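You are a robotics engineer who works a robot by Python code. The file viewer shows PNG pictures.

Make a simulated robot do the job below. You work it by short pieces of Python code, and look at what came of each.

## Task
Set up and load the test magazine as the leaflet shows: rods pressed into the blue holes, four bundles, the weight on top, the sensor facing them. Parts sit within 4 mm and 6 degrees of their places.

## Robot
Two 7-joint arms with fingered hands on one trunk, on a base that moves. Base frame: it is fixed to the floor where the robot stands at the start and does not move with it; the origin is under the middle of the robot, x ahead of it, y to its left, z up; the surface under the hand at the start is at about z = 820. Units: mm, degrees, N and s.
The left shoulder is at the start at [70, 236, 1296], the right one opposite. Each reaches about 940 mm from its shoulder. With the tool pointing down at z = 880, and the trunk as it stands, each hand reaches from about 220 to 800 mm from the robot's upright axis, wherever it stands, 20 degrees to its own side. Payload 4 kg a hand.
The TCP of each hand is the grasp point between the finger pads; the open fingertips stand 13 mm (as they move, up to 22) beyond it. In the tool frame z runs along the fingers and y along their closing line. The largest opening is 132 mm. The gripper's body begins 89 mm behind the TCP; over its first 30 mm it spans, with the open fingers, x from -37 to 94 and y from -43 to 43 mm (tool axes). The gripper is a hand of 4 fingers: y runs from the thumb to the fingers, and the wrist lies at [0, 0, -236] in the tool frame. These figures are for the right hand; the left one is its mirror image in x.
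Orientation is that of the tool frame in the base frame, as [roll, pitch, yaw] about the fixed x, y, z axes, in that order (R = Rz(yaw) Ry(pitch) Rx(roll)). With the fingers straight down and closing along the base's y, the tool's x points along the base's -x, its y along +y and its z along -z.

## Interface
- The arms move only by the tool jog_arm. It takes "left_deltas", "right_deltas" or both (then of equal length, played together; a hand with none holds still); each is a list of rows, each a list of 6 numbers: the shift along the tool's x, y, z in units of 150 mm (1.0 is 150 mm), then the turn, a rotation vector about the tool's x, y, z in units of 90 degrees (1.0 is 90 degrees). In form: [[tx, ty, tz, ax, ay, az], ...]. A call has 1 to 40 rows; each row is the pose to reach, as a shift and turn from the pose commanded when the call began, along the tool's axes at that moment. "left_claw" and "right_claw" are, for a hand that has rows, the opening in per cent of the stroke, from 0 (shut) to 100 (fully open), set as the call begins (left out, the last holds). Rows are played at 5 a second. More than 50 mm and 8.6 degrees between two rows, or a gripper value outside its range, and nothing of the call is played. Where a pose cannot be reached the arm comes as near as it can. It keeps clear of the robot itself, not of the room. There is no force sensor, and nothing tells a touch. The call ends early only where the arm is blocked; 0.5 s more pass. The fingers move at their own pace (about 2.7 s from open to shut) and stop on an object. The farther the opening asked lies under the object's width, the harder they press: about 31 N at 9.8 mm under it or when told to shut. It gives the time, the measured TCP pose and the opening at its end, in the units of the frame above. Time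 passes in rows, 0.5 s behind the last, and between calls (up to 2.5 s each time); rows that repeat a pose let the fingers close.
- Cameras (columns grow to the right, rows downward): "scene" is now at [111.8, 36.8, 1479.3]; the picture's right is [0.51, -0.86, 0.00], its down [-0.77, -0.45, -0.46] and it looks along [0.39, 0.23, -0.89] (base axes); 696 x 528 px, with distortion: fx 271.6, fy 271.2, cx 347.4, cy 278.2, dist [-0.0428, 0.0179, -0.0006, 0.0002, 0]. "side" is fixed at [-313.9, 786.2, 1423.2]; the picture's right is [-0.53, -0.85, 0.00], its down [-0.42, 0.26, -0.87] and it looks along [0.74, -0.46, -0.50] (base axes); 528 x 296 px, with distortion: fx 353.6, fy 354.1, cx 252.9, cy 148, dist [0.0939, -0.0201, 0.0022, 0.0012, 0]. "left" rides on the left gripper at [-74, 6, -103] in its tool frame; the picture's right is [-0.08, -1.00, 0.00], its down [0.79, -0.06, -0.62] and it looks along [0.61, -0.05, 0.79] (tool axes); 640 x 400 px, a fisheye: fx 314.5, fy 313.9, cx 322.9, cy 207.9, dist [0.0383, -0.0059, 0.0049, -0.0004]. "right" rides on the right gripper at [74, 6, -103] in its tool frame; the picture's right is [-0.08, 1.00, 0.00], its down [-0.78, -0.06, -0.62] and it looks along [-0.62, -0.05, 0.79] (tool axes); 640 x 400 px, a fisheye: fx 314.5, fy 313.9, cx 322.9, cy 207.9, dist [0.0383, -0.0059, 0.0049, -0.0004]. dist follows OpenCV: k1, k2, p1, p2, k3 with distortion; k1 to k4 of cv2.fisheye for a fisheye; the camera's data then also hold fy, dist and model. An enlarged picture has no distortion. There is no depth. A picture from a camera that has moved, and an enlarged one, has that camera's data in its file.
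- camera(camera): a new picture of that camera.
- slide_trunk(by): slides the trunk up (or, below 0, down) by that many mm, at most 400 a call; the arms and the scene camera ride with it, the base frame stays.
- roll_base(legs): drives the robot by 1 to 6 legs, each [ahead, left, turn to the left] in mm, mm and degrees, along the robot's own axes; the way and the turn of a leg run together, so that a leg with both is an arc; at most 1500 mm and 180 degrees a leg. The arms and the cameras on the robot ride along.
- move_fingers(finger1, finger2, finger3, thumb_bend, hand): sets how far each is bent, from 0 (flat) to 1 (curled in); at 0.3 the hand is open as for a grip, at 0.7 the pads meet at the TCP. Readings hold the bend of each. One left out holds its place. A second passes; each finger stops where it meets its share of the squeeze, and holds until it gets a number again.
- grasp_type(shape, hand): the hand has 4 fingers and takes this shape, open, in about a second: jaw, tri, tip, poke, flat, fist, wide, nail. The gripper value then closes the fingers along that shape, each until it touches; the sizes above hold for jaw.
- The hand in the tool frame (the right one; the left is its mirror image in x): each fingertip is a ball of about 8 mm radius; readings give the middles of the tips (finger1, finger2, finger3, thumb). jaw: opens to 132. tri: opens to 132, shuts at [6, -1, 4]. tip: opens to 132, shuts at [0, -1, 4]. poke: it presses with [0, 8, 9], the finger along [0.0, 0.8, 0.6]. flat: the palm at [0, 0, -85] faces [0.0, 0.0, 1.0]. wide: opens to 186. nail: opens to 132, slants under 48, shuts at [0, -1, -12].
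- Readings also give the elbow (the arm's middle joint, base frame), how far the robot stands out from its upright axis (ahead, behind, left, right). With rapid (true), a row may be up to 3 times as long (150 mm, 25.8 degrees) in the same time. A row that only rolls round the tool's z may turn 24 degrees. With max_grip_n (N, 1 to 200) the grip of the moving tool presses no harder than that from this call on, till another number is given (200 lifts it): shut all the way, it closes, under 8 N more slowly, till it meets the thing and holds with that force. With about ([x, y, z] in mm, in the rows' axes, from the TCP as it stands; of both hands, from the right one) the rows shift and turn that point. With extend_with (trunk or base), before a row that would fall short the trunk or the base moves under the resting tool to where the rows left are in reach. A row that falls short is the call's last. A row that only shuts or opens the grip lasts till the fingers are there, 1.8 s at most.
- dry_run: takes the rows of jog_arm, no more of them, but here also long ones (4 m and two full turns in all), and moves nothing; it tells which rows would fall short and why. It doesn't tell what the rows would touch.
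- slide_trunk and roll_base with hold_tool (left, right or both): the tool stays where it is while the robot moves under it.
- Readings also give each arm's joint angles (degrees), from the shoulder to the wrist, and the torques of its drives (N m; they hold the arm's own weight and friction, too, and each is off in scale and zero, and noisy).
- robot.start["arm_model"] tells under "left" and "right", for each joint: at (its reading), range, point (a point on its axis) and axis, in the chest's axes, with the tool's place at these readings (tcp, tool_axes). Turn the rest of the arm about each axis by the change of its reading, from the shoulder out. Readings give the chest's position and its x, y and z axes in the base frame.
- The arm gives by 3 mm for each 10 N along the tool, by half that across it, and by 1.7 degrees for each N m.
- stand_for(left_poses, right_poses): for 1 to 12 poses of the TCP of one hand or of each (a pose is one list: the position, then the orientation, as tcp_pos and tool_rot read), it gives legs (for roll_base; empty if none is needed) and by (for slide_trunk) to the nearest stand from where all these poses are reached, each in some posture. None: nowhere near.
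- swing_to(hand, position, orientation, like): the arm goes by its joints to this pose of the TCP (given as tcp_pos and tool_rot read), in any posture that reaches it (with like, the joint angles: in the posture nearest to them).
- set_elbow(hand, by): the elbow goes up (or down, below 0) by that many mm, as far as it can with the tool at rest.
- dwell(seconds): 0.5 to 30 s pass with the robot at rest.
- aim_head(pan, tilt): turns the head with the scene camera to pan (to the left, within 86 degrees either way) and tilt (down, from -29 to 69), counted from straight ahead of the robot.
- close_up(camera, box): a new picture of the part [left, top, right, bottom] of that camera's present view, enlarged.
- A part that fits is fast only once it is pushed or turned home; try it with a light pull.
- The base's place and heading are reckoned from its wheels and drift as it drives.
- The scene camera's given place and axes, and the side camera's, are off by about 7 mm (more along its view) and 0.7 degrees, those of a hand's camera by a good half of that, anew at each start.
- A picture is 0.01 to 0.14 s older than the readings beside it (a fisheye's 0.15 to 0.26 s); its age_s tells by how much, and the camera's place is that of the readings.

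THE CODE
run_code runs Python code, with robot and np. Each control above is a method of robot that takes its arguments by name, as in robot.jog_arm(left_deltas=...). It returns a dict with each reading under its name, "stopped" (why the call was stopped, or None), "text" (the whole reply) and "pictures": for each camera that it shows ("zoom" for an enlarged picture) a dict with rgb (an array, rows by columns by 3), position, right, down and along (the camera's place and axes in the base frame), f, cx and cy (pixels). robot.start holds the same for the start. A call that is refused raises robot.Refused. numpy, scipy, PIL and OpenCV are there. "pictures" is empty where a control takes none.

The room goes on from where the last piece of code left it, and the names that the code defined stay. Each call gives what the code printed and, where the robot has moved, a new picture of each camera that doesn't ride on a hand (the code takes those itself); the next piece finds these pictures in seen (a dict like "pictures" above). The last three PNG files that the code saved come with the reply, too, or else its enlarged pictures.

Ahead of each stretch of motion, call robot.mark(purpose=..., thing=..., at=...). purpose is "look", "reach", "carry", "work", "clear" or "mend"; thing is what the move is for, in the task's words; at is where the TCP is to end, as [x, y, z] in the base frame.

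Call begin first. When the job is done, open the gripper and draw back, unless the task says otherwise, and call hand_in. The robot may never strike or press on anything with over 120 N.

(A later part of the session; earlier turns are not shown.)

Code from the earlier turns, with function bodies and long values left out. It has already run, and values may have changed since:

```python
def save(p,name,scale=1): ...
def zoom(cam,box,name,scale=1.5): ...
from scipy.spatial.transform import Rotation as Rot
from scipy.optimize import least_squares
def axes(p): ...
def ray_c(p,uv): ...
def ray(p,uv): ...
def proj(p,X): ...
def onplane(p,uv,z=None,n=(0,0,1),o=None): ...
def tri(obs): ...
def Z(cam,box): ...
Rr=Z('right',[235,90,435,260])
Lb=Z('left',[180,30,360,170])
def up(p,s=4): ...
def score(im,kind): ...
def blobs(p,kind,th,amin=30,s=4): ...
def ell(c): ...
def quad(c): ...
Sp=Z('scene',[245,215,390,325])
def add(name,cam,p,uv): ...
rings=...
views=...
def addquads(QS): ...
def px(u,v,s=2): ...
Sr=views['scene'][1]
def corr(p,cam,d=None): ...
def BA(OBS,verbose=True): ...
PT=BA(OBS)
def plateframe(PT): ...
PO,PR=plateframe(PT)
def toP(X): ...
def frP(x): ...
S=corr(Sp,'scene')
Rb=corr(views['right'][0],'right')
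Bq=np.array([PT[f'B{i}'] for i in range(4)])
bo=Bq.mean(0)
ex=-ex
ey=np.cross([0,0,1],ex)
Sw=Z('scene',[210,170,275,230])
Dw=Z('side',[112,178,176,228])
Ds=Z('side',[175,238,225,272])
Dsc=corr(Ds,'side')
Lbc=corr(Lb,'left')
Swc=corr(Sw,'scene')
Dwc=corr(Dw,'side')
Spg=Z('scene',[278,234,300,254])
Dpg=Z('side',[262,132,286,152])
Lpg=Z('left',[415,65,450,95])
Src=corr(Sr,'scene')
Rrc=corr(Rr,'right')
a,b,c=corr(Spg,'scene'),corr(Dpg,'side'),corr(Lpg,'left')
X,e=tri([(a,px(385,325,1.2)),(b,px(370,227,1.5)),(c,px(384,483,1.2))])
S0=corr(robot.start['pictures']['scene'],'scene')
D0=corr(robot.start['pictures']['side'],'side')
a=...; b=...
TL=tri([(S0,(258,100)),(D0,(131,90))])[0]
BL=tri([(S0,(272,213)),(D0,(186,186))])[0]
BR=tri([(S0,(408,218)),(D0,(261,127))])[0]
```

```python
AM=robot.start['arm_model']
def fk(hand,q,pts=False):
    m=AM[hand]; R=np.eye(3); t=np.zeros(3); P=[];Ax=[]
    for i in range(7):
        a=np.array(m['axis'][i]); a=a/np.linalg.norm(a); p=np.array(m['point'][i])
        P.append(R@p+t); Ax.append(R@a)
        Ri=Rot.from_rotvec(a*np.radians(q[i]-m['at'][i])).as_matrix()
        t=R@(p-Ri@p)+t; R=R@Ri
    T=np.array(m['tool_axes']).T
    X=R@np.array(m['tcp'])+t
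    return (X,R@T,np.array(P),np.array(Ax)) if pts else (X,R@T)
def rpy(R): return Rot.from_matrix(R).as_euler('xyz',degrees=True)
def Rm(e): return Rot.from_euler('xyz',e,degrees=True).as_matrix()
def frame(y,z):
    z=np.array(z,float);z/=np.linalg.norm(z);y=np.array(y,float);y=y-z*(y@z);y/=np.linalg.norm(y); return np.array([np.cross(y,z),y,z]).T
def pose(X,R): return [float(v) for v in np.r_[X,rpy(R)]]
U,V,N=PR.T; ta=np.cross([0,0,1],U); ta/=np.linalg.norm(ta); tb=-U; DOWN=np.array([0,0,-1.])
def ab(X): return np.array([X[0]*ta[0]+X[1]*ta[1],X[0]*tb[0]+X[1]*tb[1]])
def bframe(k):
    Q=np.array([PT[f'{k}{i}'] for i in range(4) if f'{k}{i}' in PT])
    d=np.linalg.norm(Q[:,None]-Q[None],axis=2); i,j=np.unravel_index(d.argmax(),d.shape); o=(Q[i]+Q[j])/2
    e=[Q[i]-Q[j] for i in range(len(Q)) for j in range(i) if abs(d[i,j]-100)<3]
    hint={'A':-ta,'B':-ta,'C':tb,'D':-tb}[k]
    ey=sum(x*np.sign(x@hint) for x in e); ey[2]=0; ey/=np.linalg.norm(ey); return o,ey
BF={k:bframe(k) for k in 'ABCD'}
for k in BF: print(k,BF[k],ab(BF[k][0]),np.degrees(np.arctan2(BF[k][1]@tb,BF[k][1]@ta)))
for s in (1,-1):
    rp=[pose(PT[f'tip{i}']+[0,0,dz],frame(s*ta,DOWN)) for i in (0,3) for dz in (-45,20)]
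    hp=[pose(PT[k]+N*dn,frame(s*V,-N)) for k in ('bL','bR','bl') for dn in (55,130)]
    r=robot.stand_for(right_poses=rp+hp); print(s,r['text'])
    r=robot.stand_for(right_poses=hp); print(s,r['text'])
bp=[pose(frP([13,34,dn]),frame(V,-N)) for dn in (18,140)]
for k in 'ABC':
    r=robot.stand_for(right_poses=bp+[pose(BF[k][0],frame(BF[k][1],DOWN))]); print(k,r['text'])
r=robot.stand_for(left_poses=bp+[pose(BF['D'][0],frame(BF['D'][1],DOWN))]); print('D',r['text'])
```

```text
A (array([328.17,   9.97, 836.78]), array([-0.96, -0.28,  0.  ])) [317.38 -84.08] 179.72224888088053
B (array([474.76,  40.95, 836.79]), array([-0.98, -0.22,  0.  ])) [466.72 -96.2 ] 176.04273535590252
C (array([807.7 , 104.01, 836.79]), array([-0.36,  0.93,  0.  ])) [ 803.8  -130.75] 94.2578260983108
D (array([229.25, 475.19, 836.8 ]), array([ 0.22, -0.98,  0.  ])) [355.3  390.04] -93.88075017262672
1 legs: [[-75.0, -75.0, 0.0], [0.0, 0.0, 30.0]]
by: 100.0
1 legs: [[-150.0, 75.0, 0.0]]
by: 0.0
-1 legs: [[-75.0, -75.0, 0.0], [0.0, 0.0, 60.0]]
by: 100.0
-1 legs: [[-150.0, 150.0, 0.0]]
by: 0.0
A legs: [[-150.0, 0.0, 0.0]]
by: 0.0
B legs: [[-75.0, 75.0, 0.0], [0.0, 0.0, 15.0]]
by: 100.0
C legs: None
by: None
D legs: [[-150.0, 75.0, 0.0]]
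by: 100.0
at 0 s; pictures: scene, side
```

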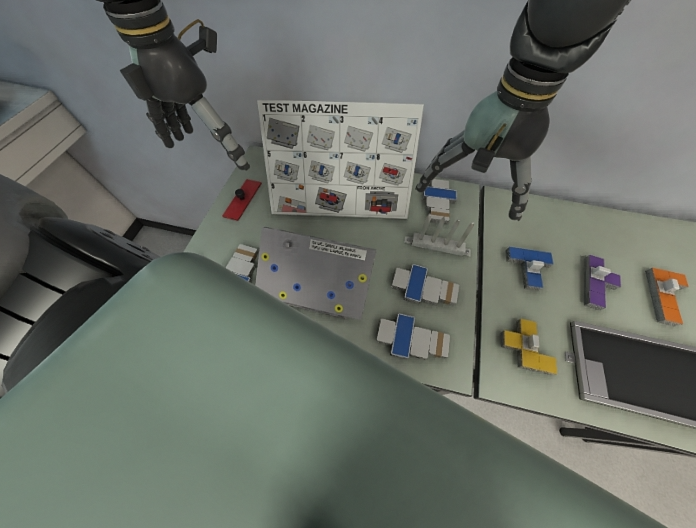

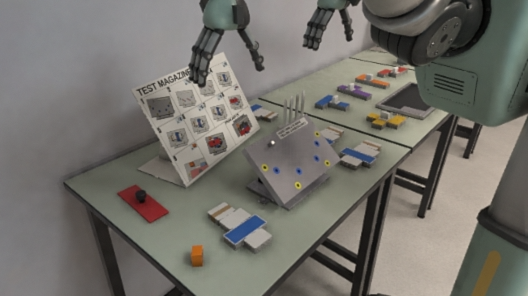

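```python
Dc=zoom('side',[330,0,528,296],'a.png',2)
Dh=zoom('side',[175,0,375,100],'b.png',2.2)
Lc=zoom('left',[380,130,640,400],'c.png',1.5)
```

```text
at 0 s; pictures: a.png, b.png, c.png
```

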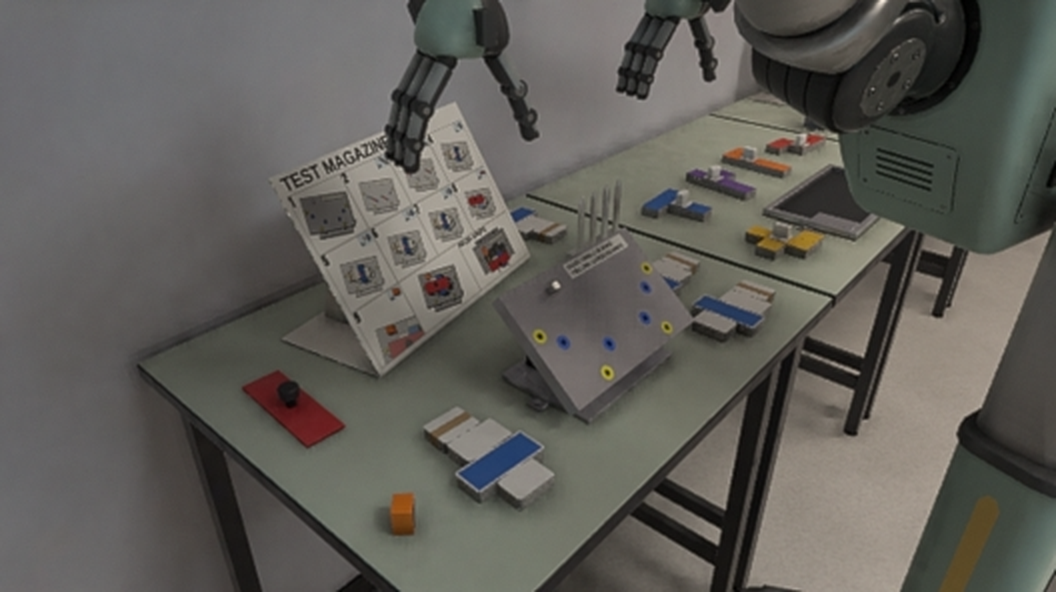

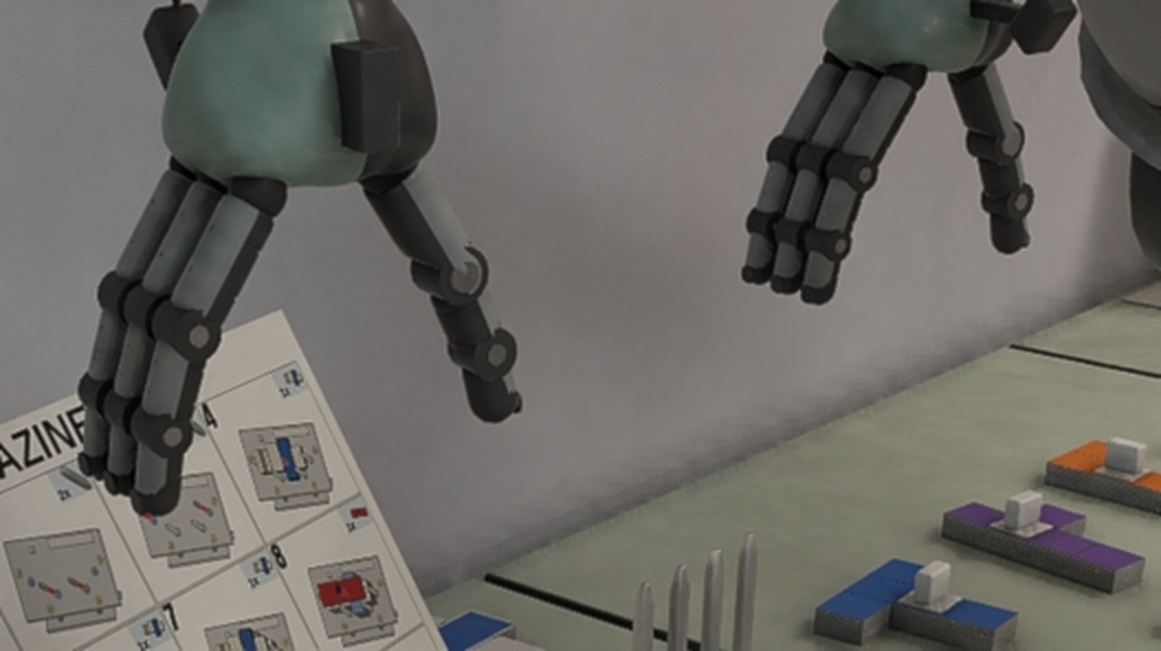

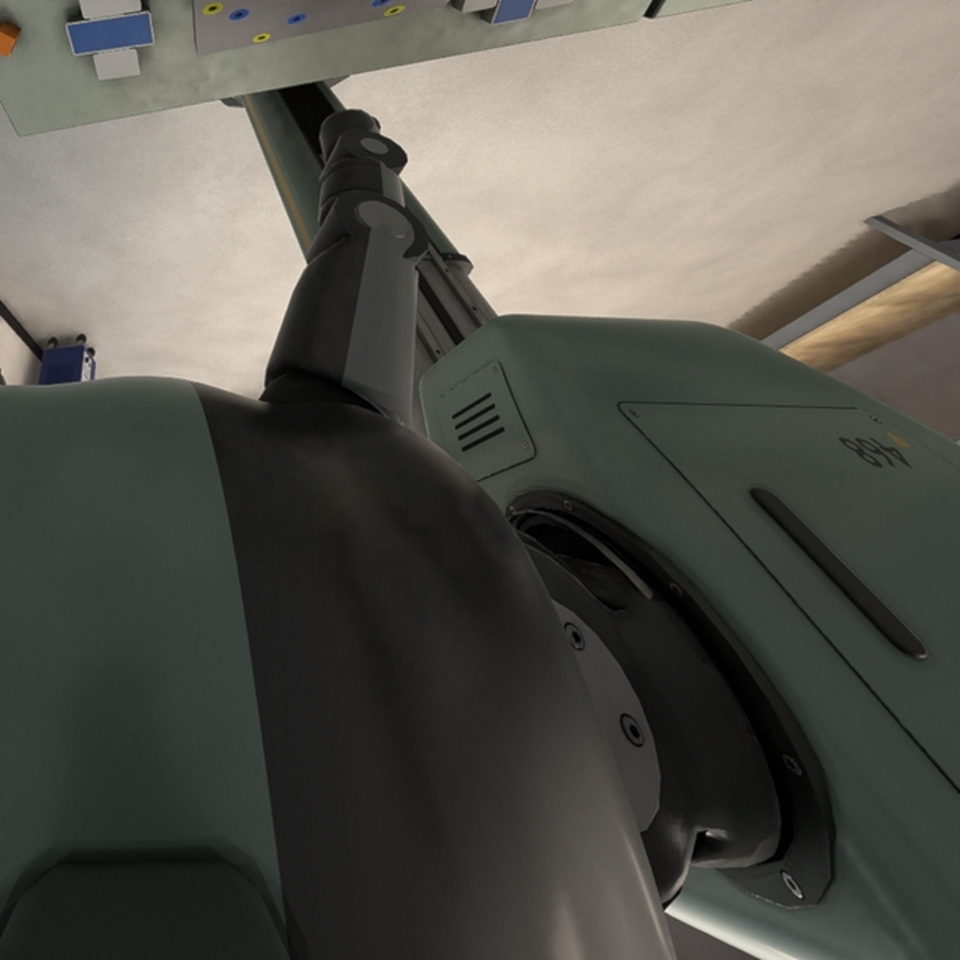

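```python
a,b=corr(Dc,'side'),corr(Lc,'left')
for p,q in [((857,177),(497,361)),((940,213),(438,395)),((868,128),(537,452)),((858,205),(500,316)),((975,252),(420,378))]:
    print(tri([(a,px(*p)),(b,px(*q,1.5))]))
for uv in [(700,322),(620,402),(885,410)]:
    print(onplane(b,px(*uv,1.5),n=(1,0,0),o=(150,0,0)))
print(onplane(S0,[(185,253),(348,345),(600,490),(60,345)],1360))
# probe how near the chest the wrist may come
def rows_to(hand,poses,cur):
    X0,R0=cur
    return [[float(v) for v in np.r_[R0.T@(X-X0)/150,Rot.from_matrix(R0.T@R).as_rotvec()/(np.pi/2)]] for X,R in poses]
cur={h:(np.array(robot.start[h+'_tcp_pos']),Rm(robot.start[h+'_tool_rot'])) for h in ('left','right')}
for tgt in [(frP([42,0,130]),frame(V,-N)),(frP([42,0,130]),frame(-V,-N)),(PT['tip0']-[0,0,45],frame(ta,DOWN)),(PT['tip0']-[0,0,45],frame(-ta,DOWN))]:
    r=robot.dry_run(right_deltas=rows_to('right',[tgt],cur['right'])); print(r['text'],'\n')
```

```text
(array([  96.67,  130.34, 1151.52]), [2.03, 2.03])
(array([   7.77,  128.31, 1145.55]), [0.87, 0.87])
(array([  89.76,  142.07, 1208.21]), [0.53, 0.53])
(array([ 103.5 ,  104.8 , 1114.28]), [0.58, 0.58])
(array([ -25.71,  112.38, 1116.41]), [0.35, 0.35])
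[[ 150.     -9.22 1139.12]]
[[ 150.    118.65 1196.27]]
[[ 150.    -71.13 1197.47]]
[[ 132.46  151.36 1360.  ]
 [ 134.79   51.83 1360.  ]
 [ 135.47  -54.4  1360.  ]
 [  67.37  164.53 1360.  ]]
right hand would fall short: row 1 (row 1: joint 5, 7 at its end (1 is at the shoulder); short by 148.0 mm and 36.0 degrees; the last pose is in reach with the trunk moved by 150.0 mm; with extend_with the robot looks for a place from which the rows are in reach)
right fingertips at the last pose, as now bent (base frame): [[278.0, 214.0, 1042.0], [284.0, 192.0, 1042.0], [291.0, 170.0, 1042.0], [174.0, 159.0, 947.0]] 

right hand would fall short: row 1 (row 1: the arm would meet the robot's body; short by 153.0 mm and 51.0 degrees; the last pose is in reach with the trunk moved by 150.0 mm; with extend_with the robot looks for a place from which the rows are in reach)
right fingertips at the last pose, as now bent (base frame): [[182.0, 137.0, 947.0], [176.0, 159.0, 947.0], [169.0, 182.0, 947.0], [284.0, 192.0, 1044.0]] 

every row is in reach
right fingertips at the last pose, as now bent (base frame): [[672.0, 131.0, 896.0], [679.0, 109.0, 896.0], [685.0, 87.0, 896.0], [536.0, 66.0, 897.0]] 

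every row is in reach
right fingertips at the last pose, as now bent (base frame): [[543.0, 44.0, 896.0], [537.0, 66.0, 896.0], [530.0, 88.0, 896.0], [680.0, 109.0, 897.0]]
at 0 s; pictures: scene, side
```

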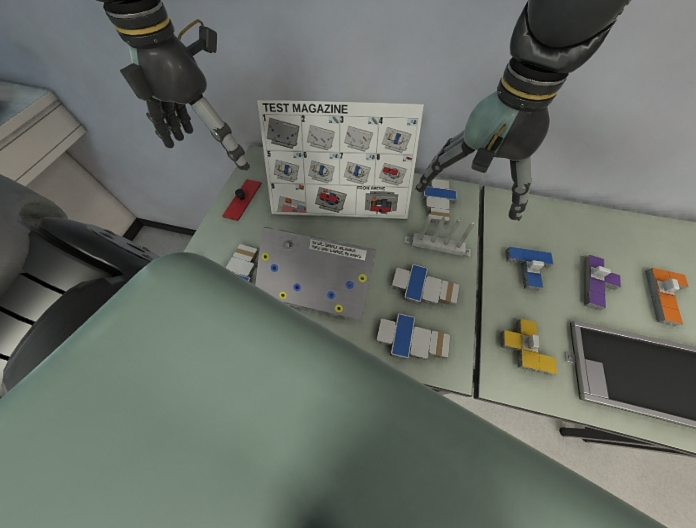

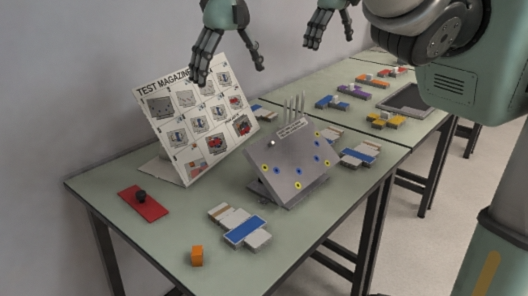

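```python
import time
_m={}
for h in AM:
    m=AM[h]; A=np.array(m['axis'],float); A/=np.linalg.norm(A,axis=1)[:,None]
    K=[np.array([[0,-a[2],a[1]],[a[2],0,-a[0]],[-a[1],a[0],0]]) for a in A]
    T=np.array(m['tool_axes']).T; Uu,_,Vt=np.linalg.svd(T)
    _m[h]=(A,np.array(m['point'],float),K,[k@k for k in K],np.array(m['at']),np.array(m['tcp'],float),Uu@Vt,np.array(m['range']))
I3=np.eye(3)
def fk(h,q):
    A,Pp,K,K2,at,tcp,T,_=_m[h]; R=I3; t=np.zeros(3); P=np.zeros((7,3));Ax=np.zeros((7,3)); th=np.radians(q-at); s=np.sin(th);c=1-np.cos(th)
    for i in range(7):
        P[i]=R@Pp[i]+t; Ax[i]=R@A[i]; R=R@(I3+s[i]*K[i]+c[i]*K2[i]); t=P[i]-R@Pp[i]
    return R@tcp+t,R@T,P,Ax
def chestclear(P,X,R):
    pts=np.array([P[3],(P[3]+P[2])/2,P[3]*.66+P[4]*.34,P[3]*.34+P[4]*.66,P[4],P[5],X-R[:,2]*170,X-R[:,2]*110]); rad=np.array([55,55,50,48,45,45,42,48])
    d=np.abs(pts-[40,0,-45])-np.array([100,150,140])+30
    return (np.linalg.norm(np.maximum(d,0),axis=1)+np.minimum(d.max(1),0)-30-rad)
def ik(h,X,R,q0,it=40,pull=1.0):
    rg=_m[h][7]; q=np.array(q0,float); mid=rg.mean(1); half=(rg[:,1]-rg[:,0])/2
    def cost(q):
        x,r,P,_=fk(h,q); mg=np.minimum(q-rg[:,0],rg[:,1]-q)
        return np.exp(-mg/12).sum()+np.exp(-np.clip(chestclear(P,x,r),-40,None)/20).sum()*0.7
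    for k in range(it):
        x,r,P,Ax=fk(h,q); e=np.r_[(X-x)/300,Rot.from_matrix(R@r.T).as_rotvec()]
        J=np.vstack([np.cross(Ax,x-P).T/300,Ax.T])
        dq=J.T@np.linalg.solve(J@J.T+1e-3*np.eye(6),e); n=np.linalg.norm(dq)
        if n>0.4: dq*=0.4/n
        if pull and k<it-4:
            nv=np.linalg.svd(J)[2][-1]; g=(cost(q+nv)-cost(q-nv))/2
            dq=dq-nv*np.clip(g*3*pull,-0.06,0.06)
        q=np.clip(q+np.degrees(dq),rg[:,0],rg[:,1])
    x,r,P,Ax=fk(h,q); err=np.linalg.norm(X-x)+100*np.linalg.norm(Rot.from_matrix(R@r.T).as_rotvec())
    return q,err,np.minimum(q-rg[:,0],rg[:,1]-q).min(),chestclear(P,x,r).min(),P
def tochest(X,R,st):
    x,y,hd,z=st; Rb=Rot.from_euler('z',hd,degrees=True).as_matrix(); return Rb.T@(X-[x,y,z]),Rb.T@R
def track(h,poses,st,q0,it=25):
    out=[];q=q0
    for X,R in poses:
        q,e,mg,cl,P=ik(h,*tochest(X,R,st),q,it); out.append((q,e,mg,cl,P))
    return out
def lerp(a,b,n):
    rv=Rot.from_matrix(b[1]@a[1].T).as_rotvec()
    return [(a[0]+(b[0]-a[0])*t,Rot.from_rotvec(rv*t).as_matrix()@a[1]) for t in np.arange(1,n+1)/n]
q0={h:np.array(robot.start[h+'_joint angles']) for h in ('left','right')}
def stand(a,b,hd,z): 
    p=a*ta+b*tb; return (p[0],p[1],hd+16.6,z)
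t0=time.time()
for s in (1,-1):
  for st in [(0,0,-16.6,1450),(-100,0,0,1350),(-100,100,0,1350),(-100,200,0,1350),(-60,0,20,1350),(-60,100,20,1350),(-100,100,15,1300),(-60,100,0,1400),(-150,150,0,1300)]:
    S_=stand(*st); ps=lerp(cur['right'],(PT['tip3']-[0,0,45],frame(s*ta,DOWN)),3)
    ps+=lerp(ps[-1],(PT['bR']+N*140,frame(s*V,-N)),3)+[(PT[k]+N*d,frame(s*V,-N)) for k,d in (('br',140),('bl',140),('bL',140),('bL',55))]
    o=track('right',ps,S_,q0['right'])
    print(s,st); 
    for i in (2,6,8): print('    ',o[i][0].round(),round(o[i][1],1),round(o[i][2]),round(o[i][3]))
print(time.time()-t0)
```

```text
1 (0, 0, -16.6, 1450)
     [  72.  -19. -147.   19.  -42.   44.  143.] 72.5 0 72
     [  32.   -5. -106.  110.  -26. -107.  116.] 0.0 8 33
     [  33.  -23. -112.   84.    6. -102.   92.] 71.7 0 -19
1 (-100, 0, 0, 1350)
     [  83.   -2. -147.   23.  -52.   47.  135.] 4.8 0 121
     [ 101.  -23. -113.  116.  -84.  -29.  172.] 117.5 0 27
     [  24.  -23.  -62.   86.  -65. -115.  124.] 55.5 0 -29
1 (-100, 100, 0, 1350)
     [  83.    6. -147.   22.  -51.   48.  127.] 7.2 0 139
     [ 108.  -23. -121.  133.  -84.  -30.  172.] 149.3 0 -3
     [  99.  -23. -108.  105.  -84.  -30.  172.] 104.1 0 63
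1 (-100, 200, 0, 1350)
     [  81.   13. -147.   16.  -37.   59.  131.] 101.1 0 151
     [ 111.  -21. -133.  144.  -84.  -38.  172.] 168.2 0 2
     [ 108.  -21. -115.  125.  -84.  -27.  172.] 137.6 0 20
1 (-60, 0, 20, 1350)
     [  90.   49. -117.   76.  -63.    6.  138.] 0.0 21 217
     [ 110.  -23. -118.  131.  -84.  -15.  172.] 168.4 0 2
     [ 101.  -23. -110.   99.  -84.  -21.  172.] 136.5 0 72
1 (-60, 100, 20, 1350)
     [  89.   59. -118.   73.  -63.    8.  126.] 0.0 21 231
     [ 112.  -23. -125.  144.  -84.  -19.  172.] 211.9 0 -17
     [ 111.  -23. -115.  122.  -84.  -13.  172.] 154.9 0 25
1 (-100, 100, 15, 1300)
     [  95.   44. -123.   58.  -66.   18.  122.] 0.0 18 209
     [ 123.  -22. -118.  144.  -81.  -15.  172.] 183.2 0 -13
     [ 117.  -20. -110.  119.  -84.  -11.  172.] 143.5 0 42
1 (-60, 100, 0, 1400)
     [  80.   15. -123.   33.  -60.   23.  117.] 0.0 24 154
     [  79.  -23. -141.  139.  -84.  -61.  172.] 308.4 0 -30
     [  30.   -3.  -82.  110.  -26. -115.  106.] 0.0 0 24
1 (-150, 150, 0, 1300)
     [  82.    8. -147.    4.   -2.   77.  168.] 218.2 0 142
     [ 124.  -13. -125.  140.  -71.  -28. -121.] 0.0 4 46
     [ 122.  -22. -114.  114.  -74.  -15. -135.] 0.0 1 55
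-1 (0, 0, -16.6, 1450)
     [  72.  -19. -147.   19.  -42.   44.  -37.] 72.6 0 72
     [  73.  -23. -134.  104.  -84.  -39.   79.] 270.5 0 59
     [  19.  -23.  -93.   75.  -70. -109.  -35.] 123.2 0 -40
-1 (-100, 0, 0, 1350)
     [  84.   -2. -147.   23.  -51.   47.  -44.] 5.4 0 121
     [ 107.  -23. -115.  115.  -84.  -23.   61.] 65.2 0 43
     [ 103.  -23. -109.   85.  -84.  -21.   40.] 186.7 0 71
-1 (-100, 100, 0, 1350)
     [  83.    7. -147.   22.  -51.   48.  -53.] 7.5 0 139
     [ 111.  -23. -122.  133.  -84.  -28.   73.] 17.4 0 4
     [ 109.  -23. -112.  106.  -84.  -20.   51.] 77.1 0 66
-1 (-100, 200, 0, 1350)
     [  81.   13. -147.   16.  -37.   59.  -49.] 101.2 0 151
     [ 112.  -23. -134.  144.  -84.  -39.   85.] 23.4 0 1
     [ 115.  -23. -117.  125.  -80.  -23.   61.] 12.5 0 25
-1 (-60, 0, 20, 1350)
     [  91.   49. -120.   76.  -62.    8.  -41.] 0.0 22 217
     [ 111.  -23. -119.  128.  -84.  -11.   89.] 41.0 0 12
     [ 110.  -23. -115.   98.  -84.   -8.   61.] 84.0 0 64
-1 (-60, 100, 20, 1350)
     [  90.   59. -119.   73.  -63.    8.  -54.] 0.0 21 230
     [ 109.  -23. -124.  144.  -84.  -16.  110.] 40.9 0 -23
     [ 115.  -23. -116.  121.  -84.   -9.   77.] 33.6 0 38
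-1 (-100, 100, 15, 1300)
     [  95.   44. -124.   58.  -66.   19.  -58.] 0.0 18 209
     [ 125.  -23. -119.  144.  -79.  -15.   91.] 25.9 0 -14
     [ 126.  -23. -114.  119.  -77.   -5.   64.] 7.6 0 43
-1 (-60, 100, 0, 1400)
     [  80.   16. -125.   34.  -59.   24.  -62.] 0.0 22 155
     [  99.  -23. -129.  130.  -84.  -31.   86.] 73.1 0 4
     [  99.  -23. -117.  105.  -84.  -25.   59.] 118.5 0 73
-1 (-150, 150, 0, 1300)
     [  82.    8. -147.    4.   -3.   77.  -12.] 218.3 0 142
     [ 170.  -19.   13.    2.  -84.    7. -172.] 1232.8 0 72
     [ 170.  -14.   19.    2.  -84.    6. -172.] 1235.9 0 84
7.3456151485443115
at 0 s; pictures: none, as the robot has not moved
```

```python
rng=np.random.default_rng(0)
def sols(h,X,R,st,n=14):
    rg=_m[h][7]; out=[]
    Xc,Rc=tochest(X,R,st)
    for k in range(n):
        q=rng.uniform([-10,0,-130,30,-60,-100,-150],[120,90,60,120,60,100,150])
        q,e,mg,cl,P=ik(h,Xc,Rc,q,50)
        if e<1 and cl>0 and not any(np.abs(q-o[0]).max()<25 for o in out): out.append((q,mg,cl,P[3]))
    return sorted(out,key=lambda o:-min(o[1],o[2]))
t0=time.time()
for st in [(-100,50,10,1350),(-100,150,10,1400),(-60,50,25,1400),(-150,150,0,1350)]:
    S_=stand(*st); print(st)
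    for nm,X,R in [('rod3',PT['tip3']-[0,0,45],frame(ta,DOWN)),('bR',PT['bR']+N*140,frame(V,-N)),('bL',PT['bL']+N*140,frame(V,-N)),('bLlow',PT['bL']+N*55,frame(V,-N)),('A',BF['A'][0],frame(-ta,DOWN))]:
        for o in sols('right',X,R,S_)[:3]: print('   ',nm,o[0].round(),round(o[1]),round(o[2]),o[3].round())
print(time.time()-t0)
```

```text
(-100, 50, 10, 1350)
    rod3 [  87.   28. -121.   45.  -64.   20.  123.] 20 181 [ 385. -375.  -35.]
    rod3 [  86.   -3.  119.   44.   66.   18. -126.] 18 132 [ 413. -246.  -40.]
    rod3 [ 44.   8.  -2.  52.  51. -99. -44.] 16 108 [ 328. -284. -226.]
    bR [ 119.  -22. -124.  137.  -78.  -23. -103.] 1 16 [348. -85. 138.]
    bLlow [  35.   -1.  -72.   99.  -24. -106.  103.] 9 51 [ 275. -199. -277.]
    bLlow [  46.    0.  -91.   98.   26. -106.   73.] 9 73 [ 318. -207. -240.]
    A [  78.   42. -115.  113.  -62.  -21.  -12.] 22 204 [ 334. -451.  -70.]
    A [   1.   22.  -35.  113.   61. -112.  168.] 3 118 [ 101. -353. -327.]
(-100, 150, 10, 1400)
    rod3 [ 44.  21.  15.  38. -43. -85.  28.] 30 146 [ 313. -368. -209.]
    rod3 [ 53.  10.  20.  30.  55. -78. -64.] 28 130 [ 355. -308. -183.]
    rod3 [ 42.  13.  14.  46.  25. -89. -34.] 26 121 [ 316. -321. -229.]
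    bL [  45.   14.  -94.  122.   12. -114.   90.] 1 70 [ 309. -294. -245.]
    bL [  29.   13.  -75.  122.  -20. -115.  102.] 0 70 [ 243. -284. -297.]
    bLlow [  38.   17.  -85.  111.   -4. -100.   96.] 15 110 [ 278. -312. -267.]
    bLlow [  47.   16. -101.  110.   33. -101.   75.] 14 117 [ 315. -302. -236.]
    bLlow [  29.   14.  -70.  110.  -37. -101.  115.] 14 92 [ 245. -293. -294.]
    A [  68.   57. -112.  108.  -54.  -23.  -34.] 30 224 [ 262. -512.  -90.]
    A [ 45.  59. -82. 107. -66. -29. -40.] 18 222 [ 217. -518. -142.]
    A [ -11.   10.   -6.  109.   50. -100.  148.] 15 82 [  33. -291. -343.]
(-60, 50, 25, 1400)
    rod3 [  79.   -0.  110.   71.   67.   -4. -137.] 17 136 [ 406. -266.  -77.]
    rod3 [  18.   13.   23.   81.   20. -103.  -21.] 12 100 [ 196. -329. -311.]
    rod3 [  22.    9.   41.   79.  -36. -104.   19.] 11 91 [ 216. -311. -306.]
    bLlow [  32.   12.  -76.  106.  -17. -110.  113.] 5 86 [ 257. -277. -289.]
    bLlow [  45.   12.  -96.  106.   23. -110.   92.] 5 103 [ 308. -281. -248.]
    A [  58.   61. -108.  120.  -54.  -35.  -15.] 24 219 [ 226. -528. -110.]
    A [ 28.  62. -71. 119. -67. -40. -21.] 17 219 [ 166. -530. -163.]
    A [-23.  14. -14. 119.  64. -98. 160.] 12 92 [ -37. -315. -324.]
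(-150, 150, 0, 1350)
    bR [  49.   38.  -93.  139.   38. -103.   55.] 5 85 [ 288. -429. -190.]
    bR [   7.   21.  -38.  139.  -27. -103.   69.] 5 91 [ 131. -343. -326.]
    bR [  28.   36.  -67.  139.   11. -102.   61.] 5 89 [ 218. -418. -258.]
    bL [  35.    4.  -72.  116.  -10. -111.   81.] 4 67 [ 274. -232. -280.]
    bL [  48.    6.  -88.  116.   23. -112.   67.] 3 92 [ 326. -242. -232.]
    bLlow [ 41.   8. -82. 104.  16. -97.  67.] 18 85 [ 298. -252. -261.]
    bLlow [ 34.   5. -67. 103. -29. -98.  96.] 17 68 [ 271. -238. -283.]
    A [  82.   40. -118.   99.  -59.  -10.  -33.] 25 202 [ 345. -441.  -51.]
    A [   4.   -8.   13.  102.  -32. -107. -161.] 8 26 [ 125. -194. -341.]
    A [   7.   12.  -20.  101.   46. -109.  154.] 6 86 [ 138. -299. -336.]
21.861686944961548
at 0 s; pictures: none, as the robot has not moved
```

```python
def keyposes(alpha=0):
    K={}
    for i in (0,3):
        K[f'rod{i}']=(PT[f'tip{i}']-[0,0,45],frame(ta,DOWN),[40,15,10,45,0,-88,0])
    for k in ('bR','br','bL'):
        K[k]=(PT[k]+N*95,frame(V,-N),[38,17,-80,115,0,-100,90])
    K['bun']=(frP([13,34,132]),frame(V,-N),[38,17,-80,115,0,-100,90])
    K['A']=(BF['A'][0],frame(-ta,DOWN),[-5,15,-10,105,30,-100,150])
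    K['B']=(BF['B'][0],frame(-ta,DOWN),[10,15,0,85,20,-100,150])
    return K
KP=keyposes()
def evalst(st,KP,h='right',verbose=False,it=22):
    S_=stand(*st); m=[]
    for k,(X,R,q) in KP.items():
        q,e,mg,cl,P=ik(h,*tochest(X,R,S_),q,it); rg=_m[h][7]
        mg=np.minimum(q-rg[:,0],rg[:,1]-q)[:6].min()
        m.append(min(mg,(cl-10)/2)-e/3)
        if verbose: print('   ',k,q.round(),round(e,1),round(mg),round(cl))
    return min(m)
res=[];t0=time.time()
K2={k:v for k,v in KP.items() if k not in 'AB'}
for a_ in (-60,-100,-140):
  for b_ in (-50,30,110):
    for hd in (0,15,30):
      for z in (1340,1400,1455):
        res.append((evalst((a_,b_,hd,z),K2),(a_,b_,hd,z)))
res.sort(reverse=True); print(time.time()-t0)
for r in res[:12]: print(r)
evalst(res[0][1],KP,verbose=True)
```

```text
16.6351535320282
(np.float64(14.798310112135415), (-140, 110, 15, 1455))
(np.float64(11.728148858472446), (-140, 30, 15, 1455))
(np.float64(11.545862701511533), (-140, -50, 15, 1455))
(np.float64(11.065890009892303), (-60, 110, 0, 1455))
(np.float64(10.321998433141603), (-140, 110, 30, 1455))
(np.float64(10.038783482271576), (-100, 110, 15, 1455))
(np.float64(9.334971793457466), (-140, 110, 0, 1400))
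(np.float64(8.583161777125952), (-100, 110, 0, 1400))
(np.float64(7.83643440022561), (-140, 110, 15, 1400))
(np.float64(7.798459942246007), (-100, -50, 15, 1455))
(np.float64(7.411883959703738), (-100, 30, 15, 1455))
(np.float64(7.058681617198597), (-140, 30, 30, 1455))
    rod0 [ 48.  11.   9.  28.  -1. -77.   2.] 0.0 26 123
    rod3 [ 51.  19.  14.  19.  -1. -73.  -7.] 0.0 17 149
    bR [ 40.  47. -92. 126.  -3. -89. 106.] 0.0 18 140
    br [ 43.  38. -99. 122.  -4. -93. 113.] 0.0 22 139
    bL [ 38.  16. -85. 104.   0. -98.  97.] 0.0 17 105
    bun [  38.   35.  -88.  126.   -1. -100.  101.] 0.0 15 120
    A [ -6.  -0.   2.  96.  50. -90. 144.] 0.0 23 51
    B [ 20.  -0.  12.  66.  40. -83. 143.] 0.0 23 54
at 0 s; pictures: none, as the robot has not moved
```

```python
KL={'bun':(frP([13,34,132]),frame(V,-N),[38,25,-80,115,0,-100,-90]),'bunlow':(frP([13,34,70]),frame(V,-N),[38,25,-80,115,0,-100,-90]),
 'D':(BF['D'][0],frame(BF['D'][1],DOWN),[10,15,0,95,0,-100,-90]),'sens':(frP([-73.6,97.5,25]),frame(V,-N),[38,25,-80,115,0,-100,-90])}
for st in [(-130,110,15,1445),(-125,130,12,1440),(-120,130,8,1440),(-135,140,15,1445)]:
    print(st,evalst(st,KP,verbose=True,it=35)); 
    for k,(X,R,q) in KL.items():
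        for o in sols('left',X,R,stand(*st),8)[:2]: print('   L',k,o[0].round(),round(o[1]),round(o[2]),o[3].round())
zoom('side',[230,150,480,296],'a.png',2)
```

```text
rod0 [ 42.  10.  10.  39.  -2. -82.   3.] 0.0 33 113
    rod3 [ 43.  18.  17.  34.  -4. -80.  -5.] 0.0 32 137
    bR [ 40.  47. -92. 129.  -4. -91. 107.] 0.0 15 126
    br [ 43.  38. -99. 124.  -5. -95. 113.] 0.0 20 128
    bL [  38.   16.  -86.  106.    0. -100.   97.] 0.0 15 105
    bun [  38.   35.  -88.  128.   -1. -103.  101.] 0.0 12 107
    A [ -8.   2.  -1.  99.  53. -92. 143.] 0.0 23 57
    B [ 18.   0.  10.  69.  45. -86. 140.] 0.0 23 54
(-130, 110, 15, 1445) 12.431933624075748
   L bun [ 37.  18. -85. 116. -12. -89.  86.] 26 105 [ 273.  308. -270.]
   L bun [ 32.  14. -75. 115. -44. -90. 107.] 25 92 [ 258.  291. -285.]
   L bunlow [ 36.  16. -90. 105.  12. -80.  66.] 35 99 [ 271.  297. -275.]
   L bunlow [ 24.   9. -84. 102.  55. -75.  16.] 29 67 [ 212.  259. -315.]
   L D [  73.   15. -122.   64.  -50.    0.   35.] 25 146 [ 389.  300. -114.]
   L D [ 18.  -0.  -7.  68. -34. -86. -68.] 23 45 [ 207.  229. -318.]
   L sens [ 53.  22. -86.  99. -37. -63. 111.] 45 139 [ 334.  334. -200.]
   L sens [ 35.  21. -69. 100. -19. -69.  78.] 44 117 [ 268.  333. -266.]
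    rod0 [ 44.   9.   8.  37.  -3. -82.   2.] 0.0 32 113
    rod3 [ 47.  17.  14.  30.  -4. -79.  -6.] 0.0 28 140
    bR [ 40.  48. -92. 130.  -6. -90. 106.] 0.0 14 121
    br [  44.   39. -100.  126.   -7.  -94.  114.] 0.0 18 121
    bL [  39.   16.  -87.  108.   -0. -100.   96.] 0.0 15 106
    bun [  38.   35.  -88.  129.   -2. -102.  100.] 0.0 13 98
    A [ -7.   3.  -2.  99.  52. -93. 142.] 0.0 22 60
    B [ 19.   0.   8.  69.  44. -87. 140.] 0.0 23 55
(-125, 130, 12, 1440) 13.433209484549934
   L bun [ 44.  16. -98. 117.  21. -93.  68.] 22 98 [ 300.  300. -250.]
   L bunlow [ 43.  13. -86. 104. -42. -82. 119.] 33 100 [ 305.  280. -250.]
   L bunlow [ 39.  16. -91. 106.   7. -83.  74.] 32 101 [ 281.  297. -267.]
   L D [ 19.   2.  -6.  69. -57. -85. -44.] 25 53 [ 209.  243. -317.]
   L D [ 13.  -1.  -7.  76. -21. -89. -78.] 22 40 [ 177.  223. -330.]
   L sens [ 52.  22. -85. 101. -41. -66. 117.] 43 139 [ 332.  336. -201.]
   L sens [ 31.  22. -67. 103. -12. -72.  71.] 41 114 [ 250.  335. -277.]
    rod0 [ 49.   6.   4.  29.  -3. -78.   3.] 0.0 27 113
    rod3 [ 53.  14.  10.  19.  -1. -74.  -8.] 0.0 17 140
    bR [ 41.  44. -92. 128.  -6. -89. 103.] 0.0 16 124
    br [  44.   36. -100.  124.   -7.  -93.  111.] 0.0 20 121
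    bL [ 39.  12. -88. 106.  -1. -99.  95.] 0.0 16 96
    bun [  38.   32.  -89.  128.   -3. -101.   98.] 0.0 14 96
    A [ -5.   3.  -7.  97.  52. -93. 143.] 0.0 22 61
    B [ 21.  -1.   5.  66.  43. -86. 141.] 0.0 22 49
(-120, 130, 8, 1440) 14.137067347115115
   L bun [ 29.  17. -73. 119. -39. -96. 107.] 19 97 [ 241.  307. -292.]
   L bunlow [ 41.  16. -83. 107. -48. -84. 125.] 31 106 [ 296.  298. -254.]
   L bunlow [ 39.  17. -98. 107.  42. -85.  49.] 30 104 [ 278.  303. -268.]
   L D [  65.   29. -105.   74.  -58.  -14.   33.] 26 167 [ 353.  374. -139.]
   L D [  10.   -2.  -10.   80.   31.  -90. -122.] 21 36 [ 158.  216. -335.]
   L sens [ 39.  27. -73. 106. -29. -72.  97.] 38 138 [ 277.  367. -243.]
   L sens [ 12.  13. -54. 105.  37. -71.  11.] 36 80 [ 157.  289. -331.]
    rod0 [ 44.  12.  12.  36.  -2. -81.   1.] 0.0 34 122
    rod3 [ 47.  21.  17.  26.  -3. -76.  -9.] 0.0 24 150
    bR [ 41.  53. -93. 131.  -7. -88. 110.] 0.0 13 126
    br [  44.   43. -101.  127.   -8.  -93.  117.] 0.0 17 126
    bL [ 38.  21. -85. 110.   0. -99.  97.] 0.0 16 119
    bun [  37.   40.  -88.  131.   -2. -100.  102.] 0.0 13 104
    A [ -7.   1.   5.  98.  50. -92. 140.] 0.0 23 56
    B [ 18.   2.  14.  68.  43. -86. 139.] 0.0 25 60
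(-135, 140, 15, 1445) 13.269323672664985
   L bun [ 35.  11. -81. 112. -28. -91.  98.] 24 85 [ 271.  271. -279.]
   L bun [  43.   11. -100.  112.   33.  -91.   55.] 24 92 [ 299.  269. -257.]
   L bunlow [ 45.   8. -89.  99. -38. -79. 116.] 31 91 [ 315.  253. -243.]
   L bunlow [ 32.   8. -91.  99.  38. -79.  41.] 31 71 [ 253.  253. -293.]
   L D [  69.   14. -113.   61.  -56.   -6.   31.] 28 138 [ 383.  288. -135.]
   L D [ 22.   0. -12.  64. -48. -83. -50.] 23 49 [ 225.  229. -310.]
   L sens [ 44.  18. -78.  97. -30. -68.  97.] 41 117 [ 310.  310. -237.]
   L sens [ 18.   8. -58.  97.  24. -69.  21.] 31 62 [ 189.  255. -325.]
at 0 s; pictures: a.png
```

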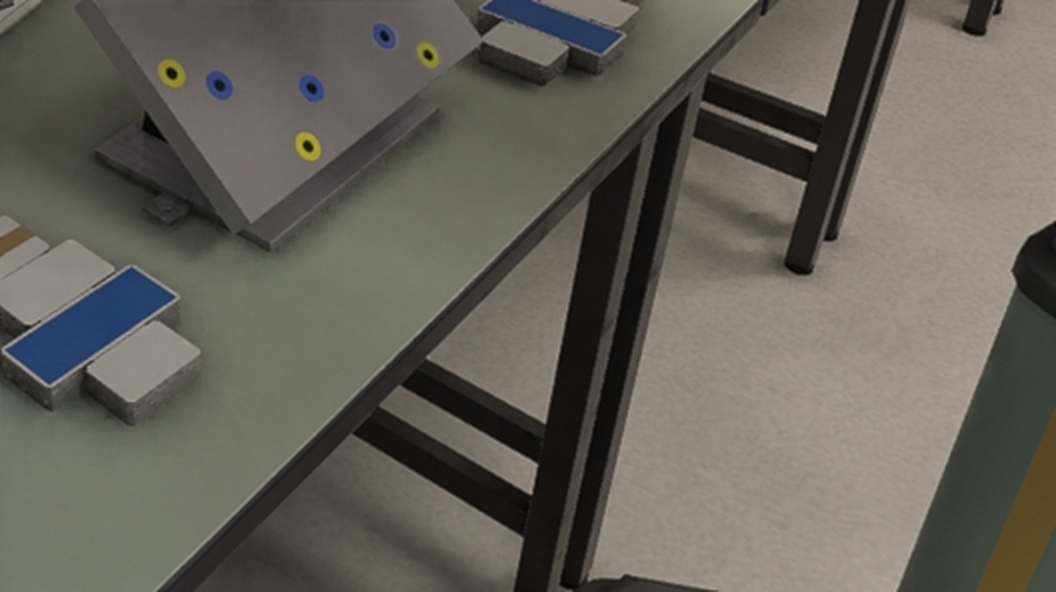

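```python
def show(r,h=None):
    print('stopped:',r['stopped'],'clock',r['clock'])
    for hh in (('left','right') if h is None else (h,)):
        print(hh,r[hh+'_tcp_pos'],r[hh+'_tool_rot'],'gap',r[hh+'_finger_gap'],'q',r[hh+'_joint angles'])
    print('base',r['robot x, y, heading'],'chest',r['chest position'])
def arc(cur,tgt):
    th=np.radians(tgt[2]-cur[2]); d=Rot.from_euler('z',-cur[2],degrees=True).as_matrix()[:2,:2]@(np.array(tgt[:2])-cur[:2])
    if abs(th)>1e-4:
        Vm=np.array([[np.sin(th),-(1-np.cos(th))],[1-np.cos(th),np.sin(th)]])/th; d=np.linalg.solve(Vm,d)
    return [float(d[0]),float(d[1]),float(np.degrees(th))]
S1=stand(-125,130,12,1440); print(S1)
robot.mark(purpose='reach',thing='rod',at=[float(v) for v in PT['tip0']-[0,0,48]])
r=robot.slide_trunk(by=144); show(r)
leg=arc(np.array(r['robot x, y, heading']),S1); print(leg)
r=robot.roll_base(legs=[leg]); show(r)
r=robot.aim_head(pan=-18,tilt=60); print(r['text']); LAST=r
```

```text
(np.float64(-156.8940985124922), np.float64(88.93391797750078), 28.6, 1440)
stopped: None clock 2.3
left [337.8, 446.4, 1324.6] [-179.9, -0.3, -180.0] gap 131.8 q [14.5, 129.3, -3.1, 126.3, -75.7, 38.3, -145.0]
right [484.2, 30.7, 1304.3] [-179.8, -0.2, 180.0] gap 131.7 q [121.6, 5.8, -99.2, 90.8, -83.9, 31.3, 84.1]
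base [2.2, 1.7, 0.1] chest [4.5, 4.0, 1438.7]
[-133.88590266192912, 125.22986511684284, 28.500000000000004]
stopped: None clock 4.8
left [-81.4, 641.6, 1325.4] [-179.8, 0.0, -151.2] gap 131.8 q [14.6, 129.3, -3.1, 126.2, -75.8, 38.3, -145.1]
right [249.3, 348.2, 1303.7] [-179.7, 0.1, -151.2] gap 131.7 q [121.7, 5.8, -99.2, 90.8, -83.9, 31.3, 84.0]
base [-161.9, 87.0, 28.7] chest [-161.4, 91.8, 1439.4]
clock: 6.3
left_tcp_pos: [-79.5, 641.7, 1325.0]
left_tool_rot: [-179.9, -0.1, -151.3]
left_finger_gap: 131.8
left_shape: jaw
left_bend: [0.3, 0.3, 0.3, 0.3]
left_fingertips: [[-22.9, 73.7, 4.5], [-0.4, 73.9, 5.5], [22.9, 73.8, 4.9], [0.1, -76.6, 4.0]]
left_joint angles: [14.7, 129.3, -3.2, 126.2, -75.8, 38.3, -145.2]
left_joint torques: [5.64, 13.11, 6.42, -5.43, -0.01, 0.16, 0.1]
left_elbow: [-361.0, 550.8, 1658.6]
right_tcp_pos: [249.9, 347.0, 1304.9]
right_tool_rot: [-179.8, 0.0, -151.2]
right_finger_gap: 131.7
right_shape: jaw
right_bend: [0.3, 0.3, 0.3, 0.3]
right_fingertips: [[23.2, 73.2, 5.4], [0.1, 74.0, 5.1], [-23.1, 74.1, 5.6], [0.4, -75.2, 4.5]]
right_joint angles: [121.7, 5.8, -99.2, 90.8, -83.9, 31.4, 84.1]
right_joint torques: [20.6, 5.91, 6.68, -3.55, 0.33, 0.02, -0.22]
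right_elbow: [277.0, 52.0, 1619.0]
trunk travel left (down, up): [-919.0, 21.0]
robot x, y, heading: [-161.7, 87.0, 28.6]
stands out: [531.0, 288.0, 592.0, 305.0]
chest position: [-158.0, 91.8, 1438.6]
chest axes: [[0.8767, 0.481, -0.0027], [-0.481, 0.8767, -0.0017], [0.0015, 0.0028, 1.0]]
head pan, tilt: [-17.9, 60.0]
at 6 s; pictures: scene, side
```

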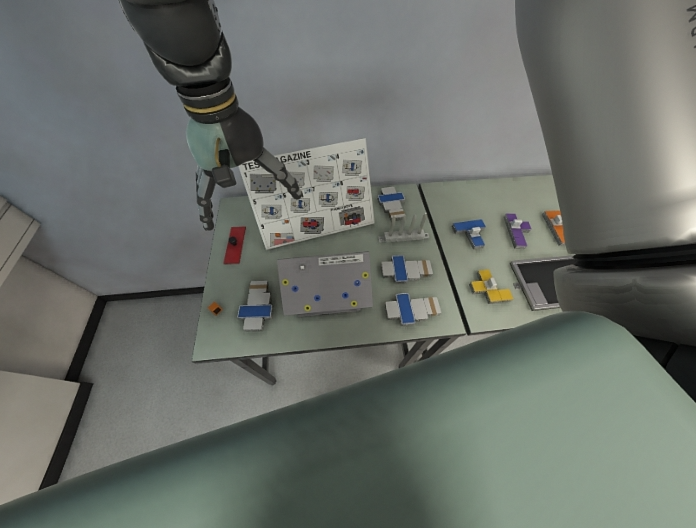

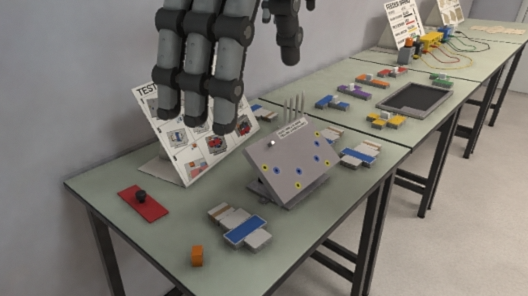

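```python
from scipy.ndimage import map_coordinates, gaussian_filter, gaussian_filter1d
RR=9.4
def ring_edges(k,n=36,rad=None):
    t=np.linspace(0,2*np.pi,n,endpoint=False); d=np.outer(np.cos(t),U)+np.outer(np.sin(t),V)
    return [(PT[k]+(rad or RR)*x,x,'blue' if k[0]=='b' else 'yellow',k) for x in d]
def rect_edges(o,ex,ey,tag):
    E=[]
    for s in (1,-1):
        for t in np.linspace(-44,44,14): E.append((o+s*18.65*ex+t*ey,s*ex,'blue',tag))
        for t in np.linspace(-14,14,8): E.append((o+s*49.55*ey+t*ex,s*ey,'blue',tag))
    return E
def bun_edges(k):
    o,ey=BF[k]; return rect_edges(o,np.cross(ey,[0,0,1]),ey,k)
def moved(p,d):   # world-axes shift and turn of a camera about its own place
    q=dict(p); Rr_=Rot.from_rotvec(np.radians(d[3:])).as_matrix(); q['position']=p['position']+d[:3]
    for k in ('right','down','along'): q[k]=Rr_@p[k]
    return q
def find_edges(p,E,rng_mm,minc=0.15):
    if '_sc' not in p: p['_sc']={}
    H,W=p['rgb'].shape[:2]; out=[]; ts=np.linspace(-rng_mm,rng_mm,int(2*rng_mm/0.1)+1)
    for X,d,kind,tag in E:
        if (X-p['position'])@p['along']<20: continue
        if kind not in p['_sc']: p['_sc'][kind]=gaussian_filter(score(p['rgb'].astype(float),kind),0.7)
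        uv=proj(p,X+np.outer(ts,d))
        if uv.min()<2 or uv[:,0].max()>W-3 or uv[:,1].max()>H-3: continue
        v=map_coordinates(p['_sc'][kind],[uv[:,1],uv[:,0]],order=1); g=-gaussian_filter1d(v,3,order=1,mode='nearest')
        i=g.argmax()
        if i<8 or i>len(ts)-9: continue
        lo,hi=max(0,i-12),min(len(ts)-1,i+12)
        if v[lo]-v[hi]<minc: continue
        w=np.clip(g[lo:hi+1]-0.3*g[i],0,None); t=(w*ts[lo:hi+1]).sum()/w.sum()
        out.append((X,d,proj(p,X+t*d)[0],tag))
    return out
def fit_cam(pics,E,sig=(6,6,6,.6,.6,.6),rngs=(7,3,2),verbose=True):
    # pics: pictures of one camera at rest (already in my world frame); gives the correction
    d=np.zeros(6); sig=np.array(sig,float)
    for rg in rngs:
        M=[]
        for p in pics:
            p.setdefault('_sc',{}); m=find_edges(moved(p,d),E,rg)
            if m:
                X=np.array([x[0] for x in m]);D=np.array([x[1] for x in m]);uv=np.array([x[2] for x in m])
                q=moved(p,d); nrm=np.array([N if x[3] in rings or x[3][0]=='P' else [0,0,1] for x in m])
                tt=proj(q,X+np.cross(nrm,D)*0.5)-proj(q,X); tt/=np.linalg.norm(tt,axis=1)[:,None]
                M.append((p,X,uv,np.c_[-tt[:,1],tt[:,0]],np.linalg.norm(X-q['position'],axis=1)/p['f'],[x[3] for x in m]))
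        def res(d): return np.concatenate([((proj(moved(p,d),X)-uv)*nn).sum(1)*s for p,X,uv,nn,s,_ in M])
        s=least_squares(lambda d:np.r_[res(d)/0.25,d/sig],d,loss='cauchy' if rg<5 else 'soft_l1',f_scale=2); d=s.x
    e=res(d); tags=sum([m[5] for m in M],[])
    if verbose: print('fit',d,'med',round(float(np.median(abs(e))),2),{t:int(sum((abs(e)<0.5)&(np.array(tags)==t))) for t in sorted(set(tags))})
    return d
OD=np.zeros(4)  # world = Rz(th)*(odo-c)+c+(dx,dy,dz)
OC=np.array([400.,150,0])
def o2w(X,R=None):
    Rz=Rot.from_euler('z',OD[3],degrees=True).as_matrix(); Xw=Rz@(np.array(X)-OC)+OC+OD[:3]
    return Xw if R is None else (Xw,Rz@R)
def w2o(X,R=None):
    Rz=Rot.from_euler('z',OD[3],degrees=True).as_matrix(); Xo=Rz.T@(np.array(X)-OC-OD[:3])+OC
    return Xo if R is None else (Xo,Rz.T@R)
def W(p,cam):
    q=corr(p,cam)
    if cam=='side': return q
    X,R=o2w(q['position'],axes(q).T); q['position']=X; q['right'],q['down'],q['along']=R.T; return q
def boxfor(raw,X,pad=8):
    uv=proj(raw,X); H,Wd=raw['rgb'].shape[:2]; lo=uv.min(0)-pad; hi=uv.max(0)+pad
    return [int(max(0,lo[0])),int(max(0,lo[1])),int(min(Wd,hi[0]+1)),int(min(H,hi[1]+1))]
def raw(cam): return robot.camera(camera=cam)['pictures'][cam]
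def zat(cam,rw,X,pad=8): return Z(cam,boxfor(W(rw,cam),X,pad))
ER=sum([ring_edges(k) for k in rings],[]); EB={k:bun_edges(k) for k in BF}
rw=raw('scene')
zs=[zat('scene',rw,[PT[k] for k in rings])]+[zat('scene',rw,[e[0] for e in EB[k]],12) for k in 'ABCD']
pw=[W(z,'scene') for z in zs]
d=fit_cam(pw,ER+sum(EB.values(),[]),sig=(10,10,4,.3,.3,1.5),rngs=(12,5,2))
print(pw[0]['position'])
rwR=raw('right'); save(rwR,'a.png',1.5); save(zs[0],'b.png')
rwD=raw('side'); print(rwD['position'],rwD['along'],robot.start['pictures']['side']['along'])
```

```text
fit [ 1.53 -1.72 -0.74  0.02 -0.13 -0.2 ] med 0.07 {'A': 36, 'B': 42, 'C': 36, 'D': 30, 'bL': 36, 'bR': 36, 'bl': 36, 'br': 36, 'yL': 36, 'yR': 36, 'yl': 36, 'yr': 36}
[ -44.93  130.43 1628.28]
[-313.9  786.2 1423.2] [ 0.74 -0.46 -0.5 ] [ 0.74 -0.46 -0.5 ]
at 6 s; pictures: a.png, b.png
```

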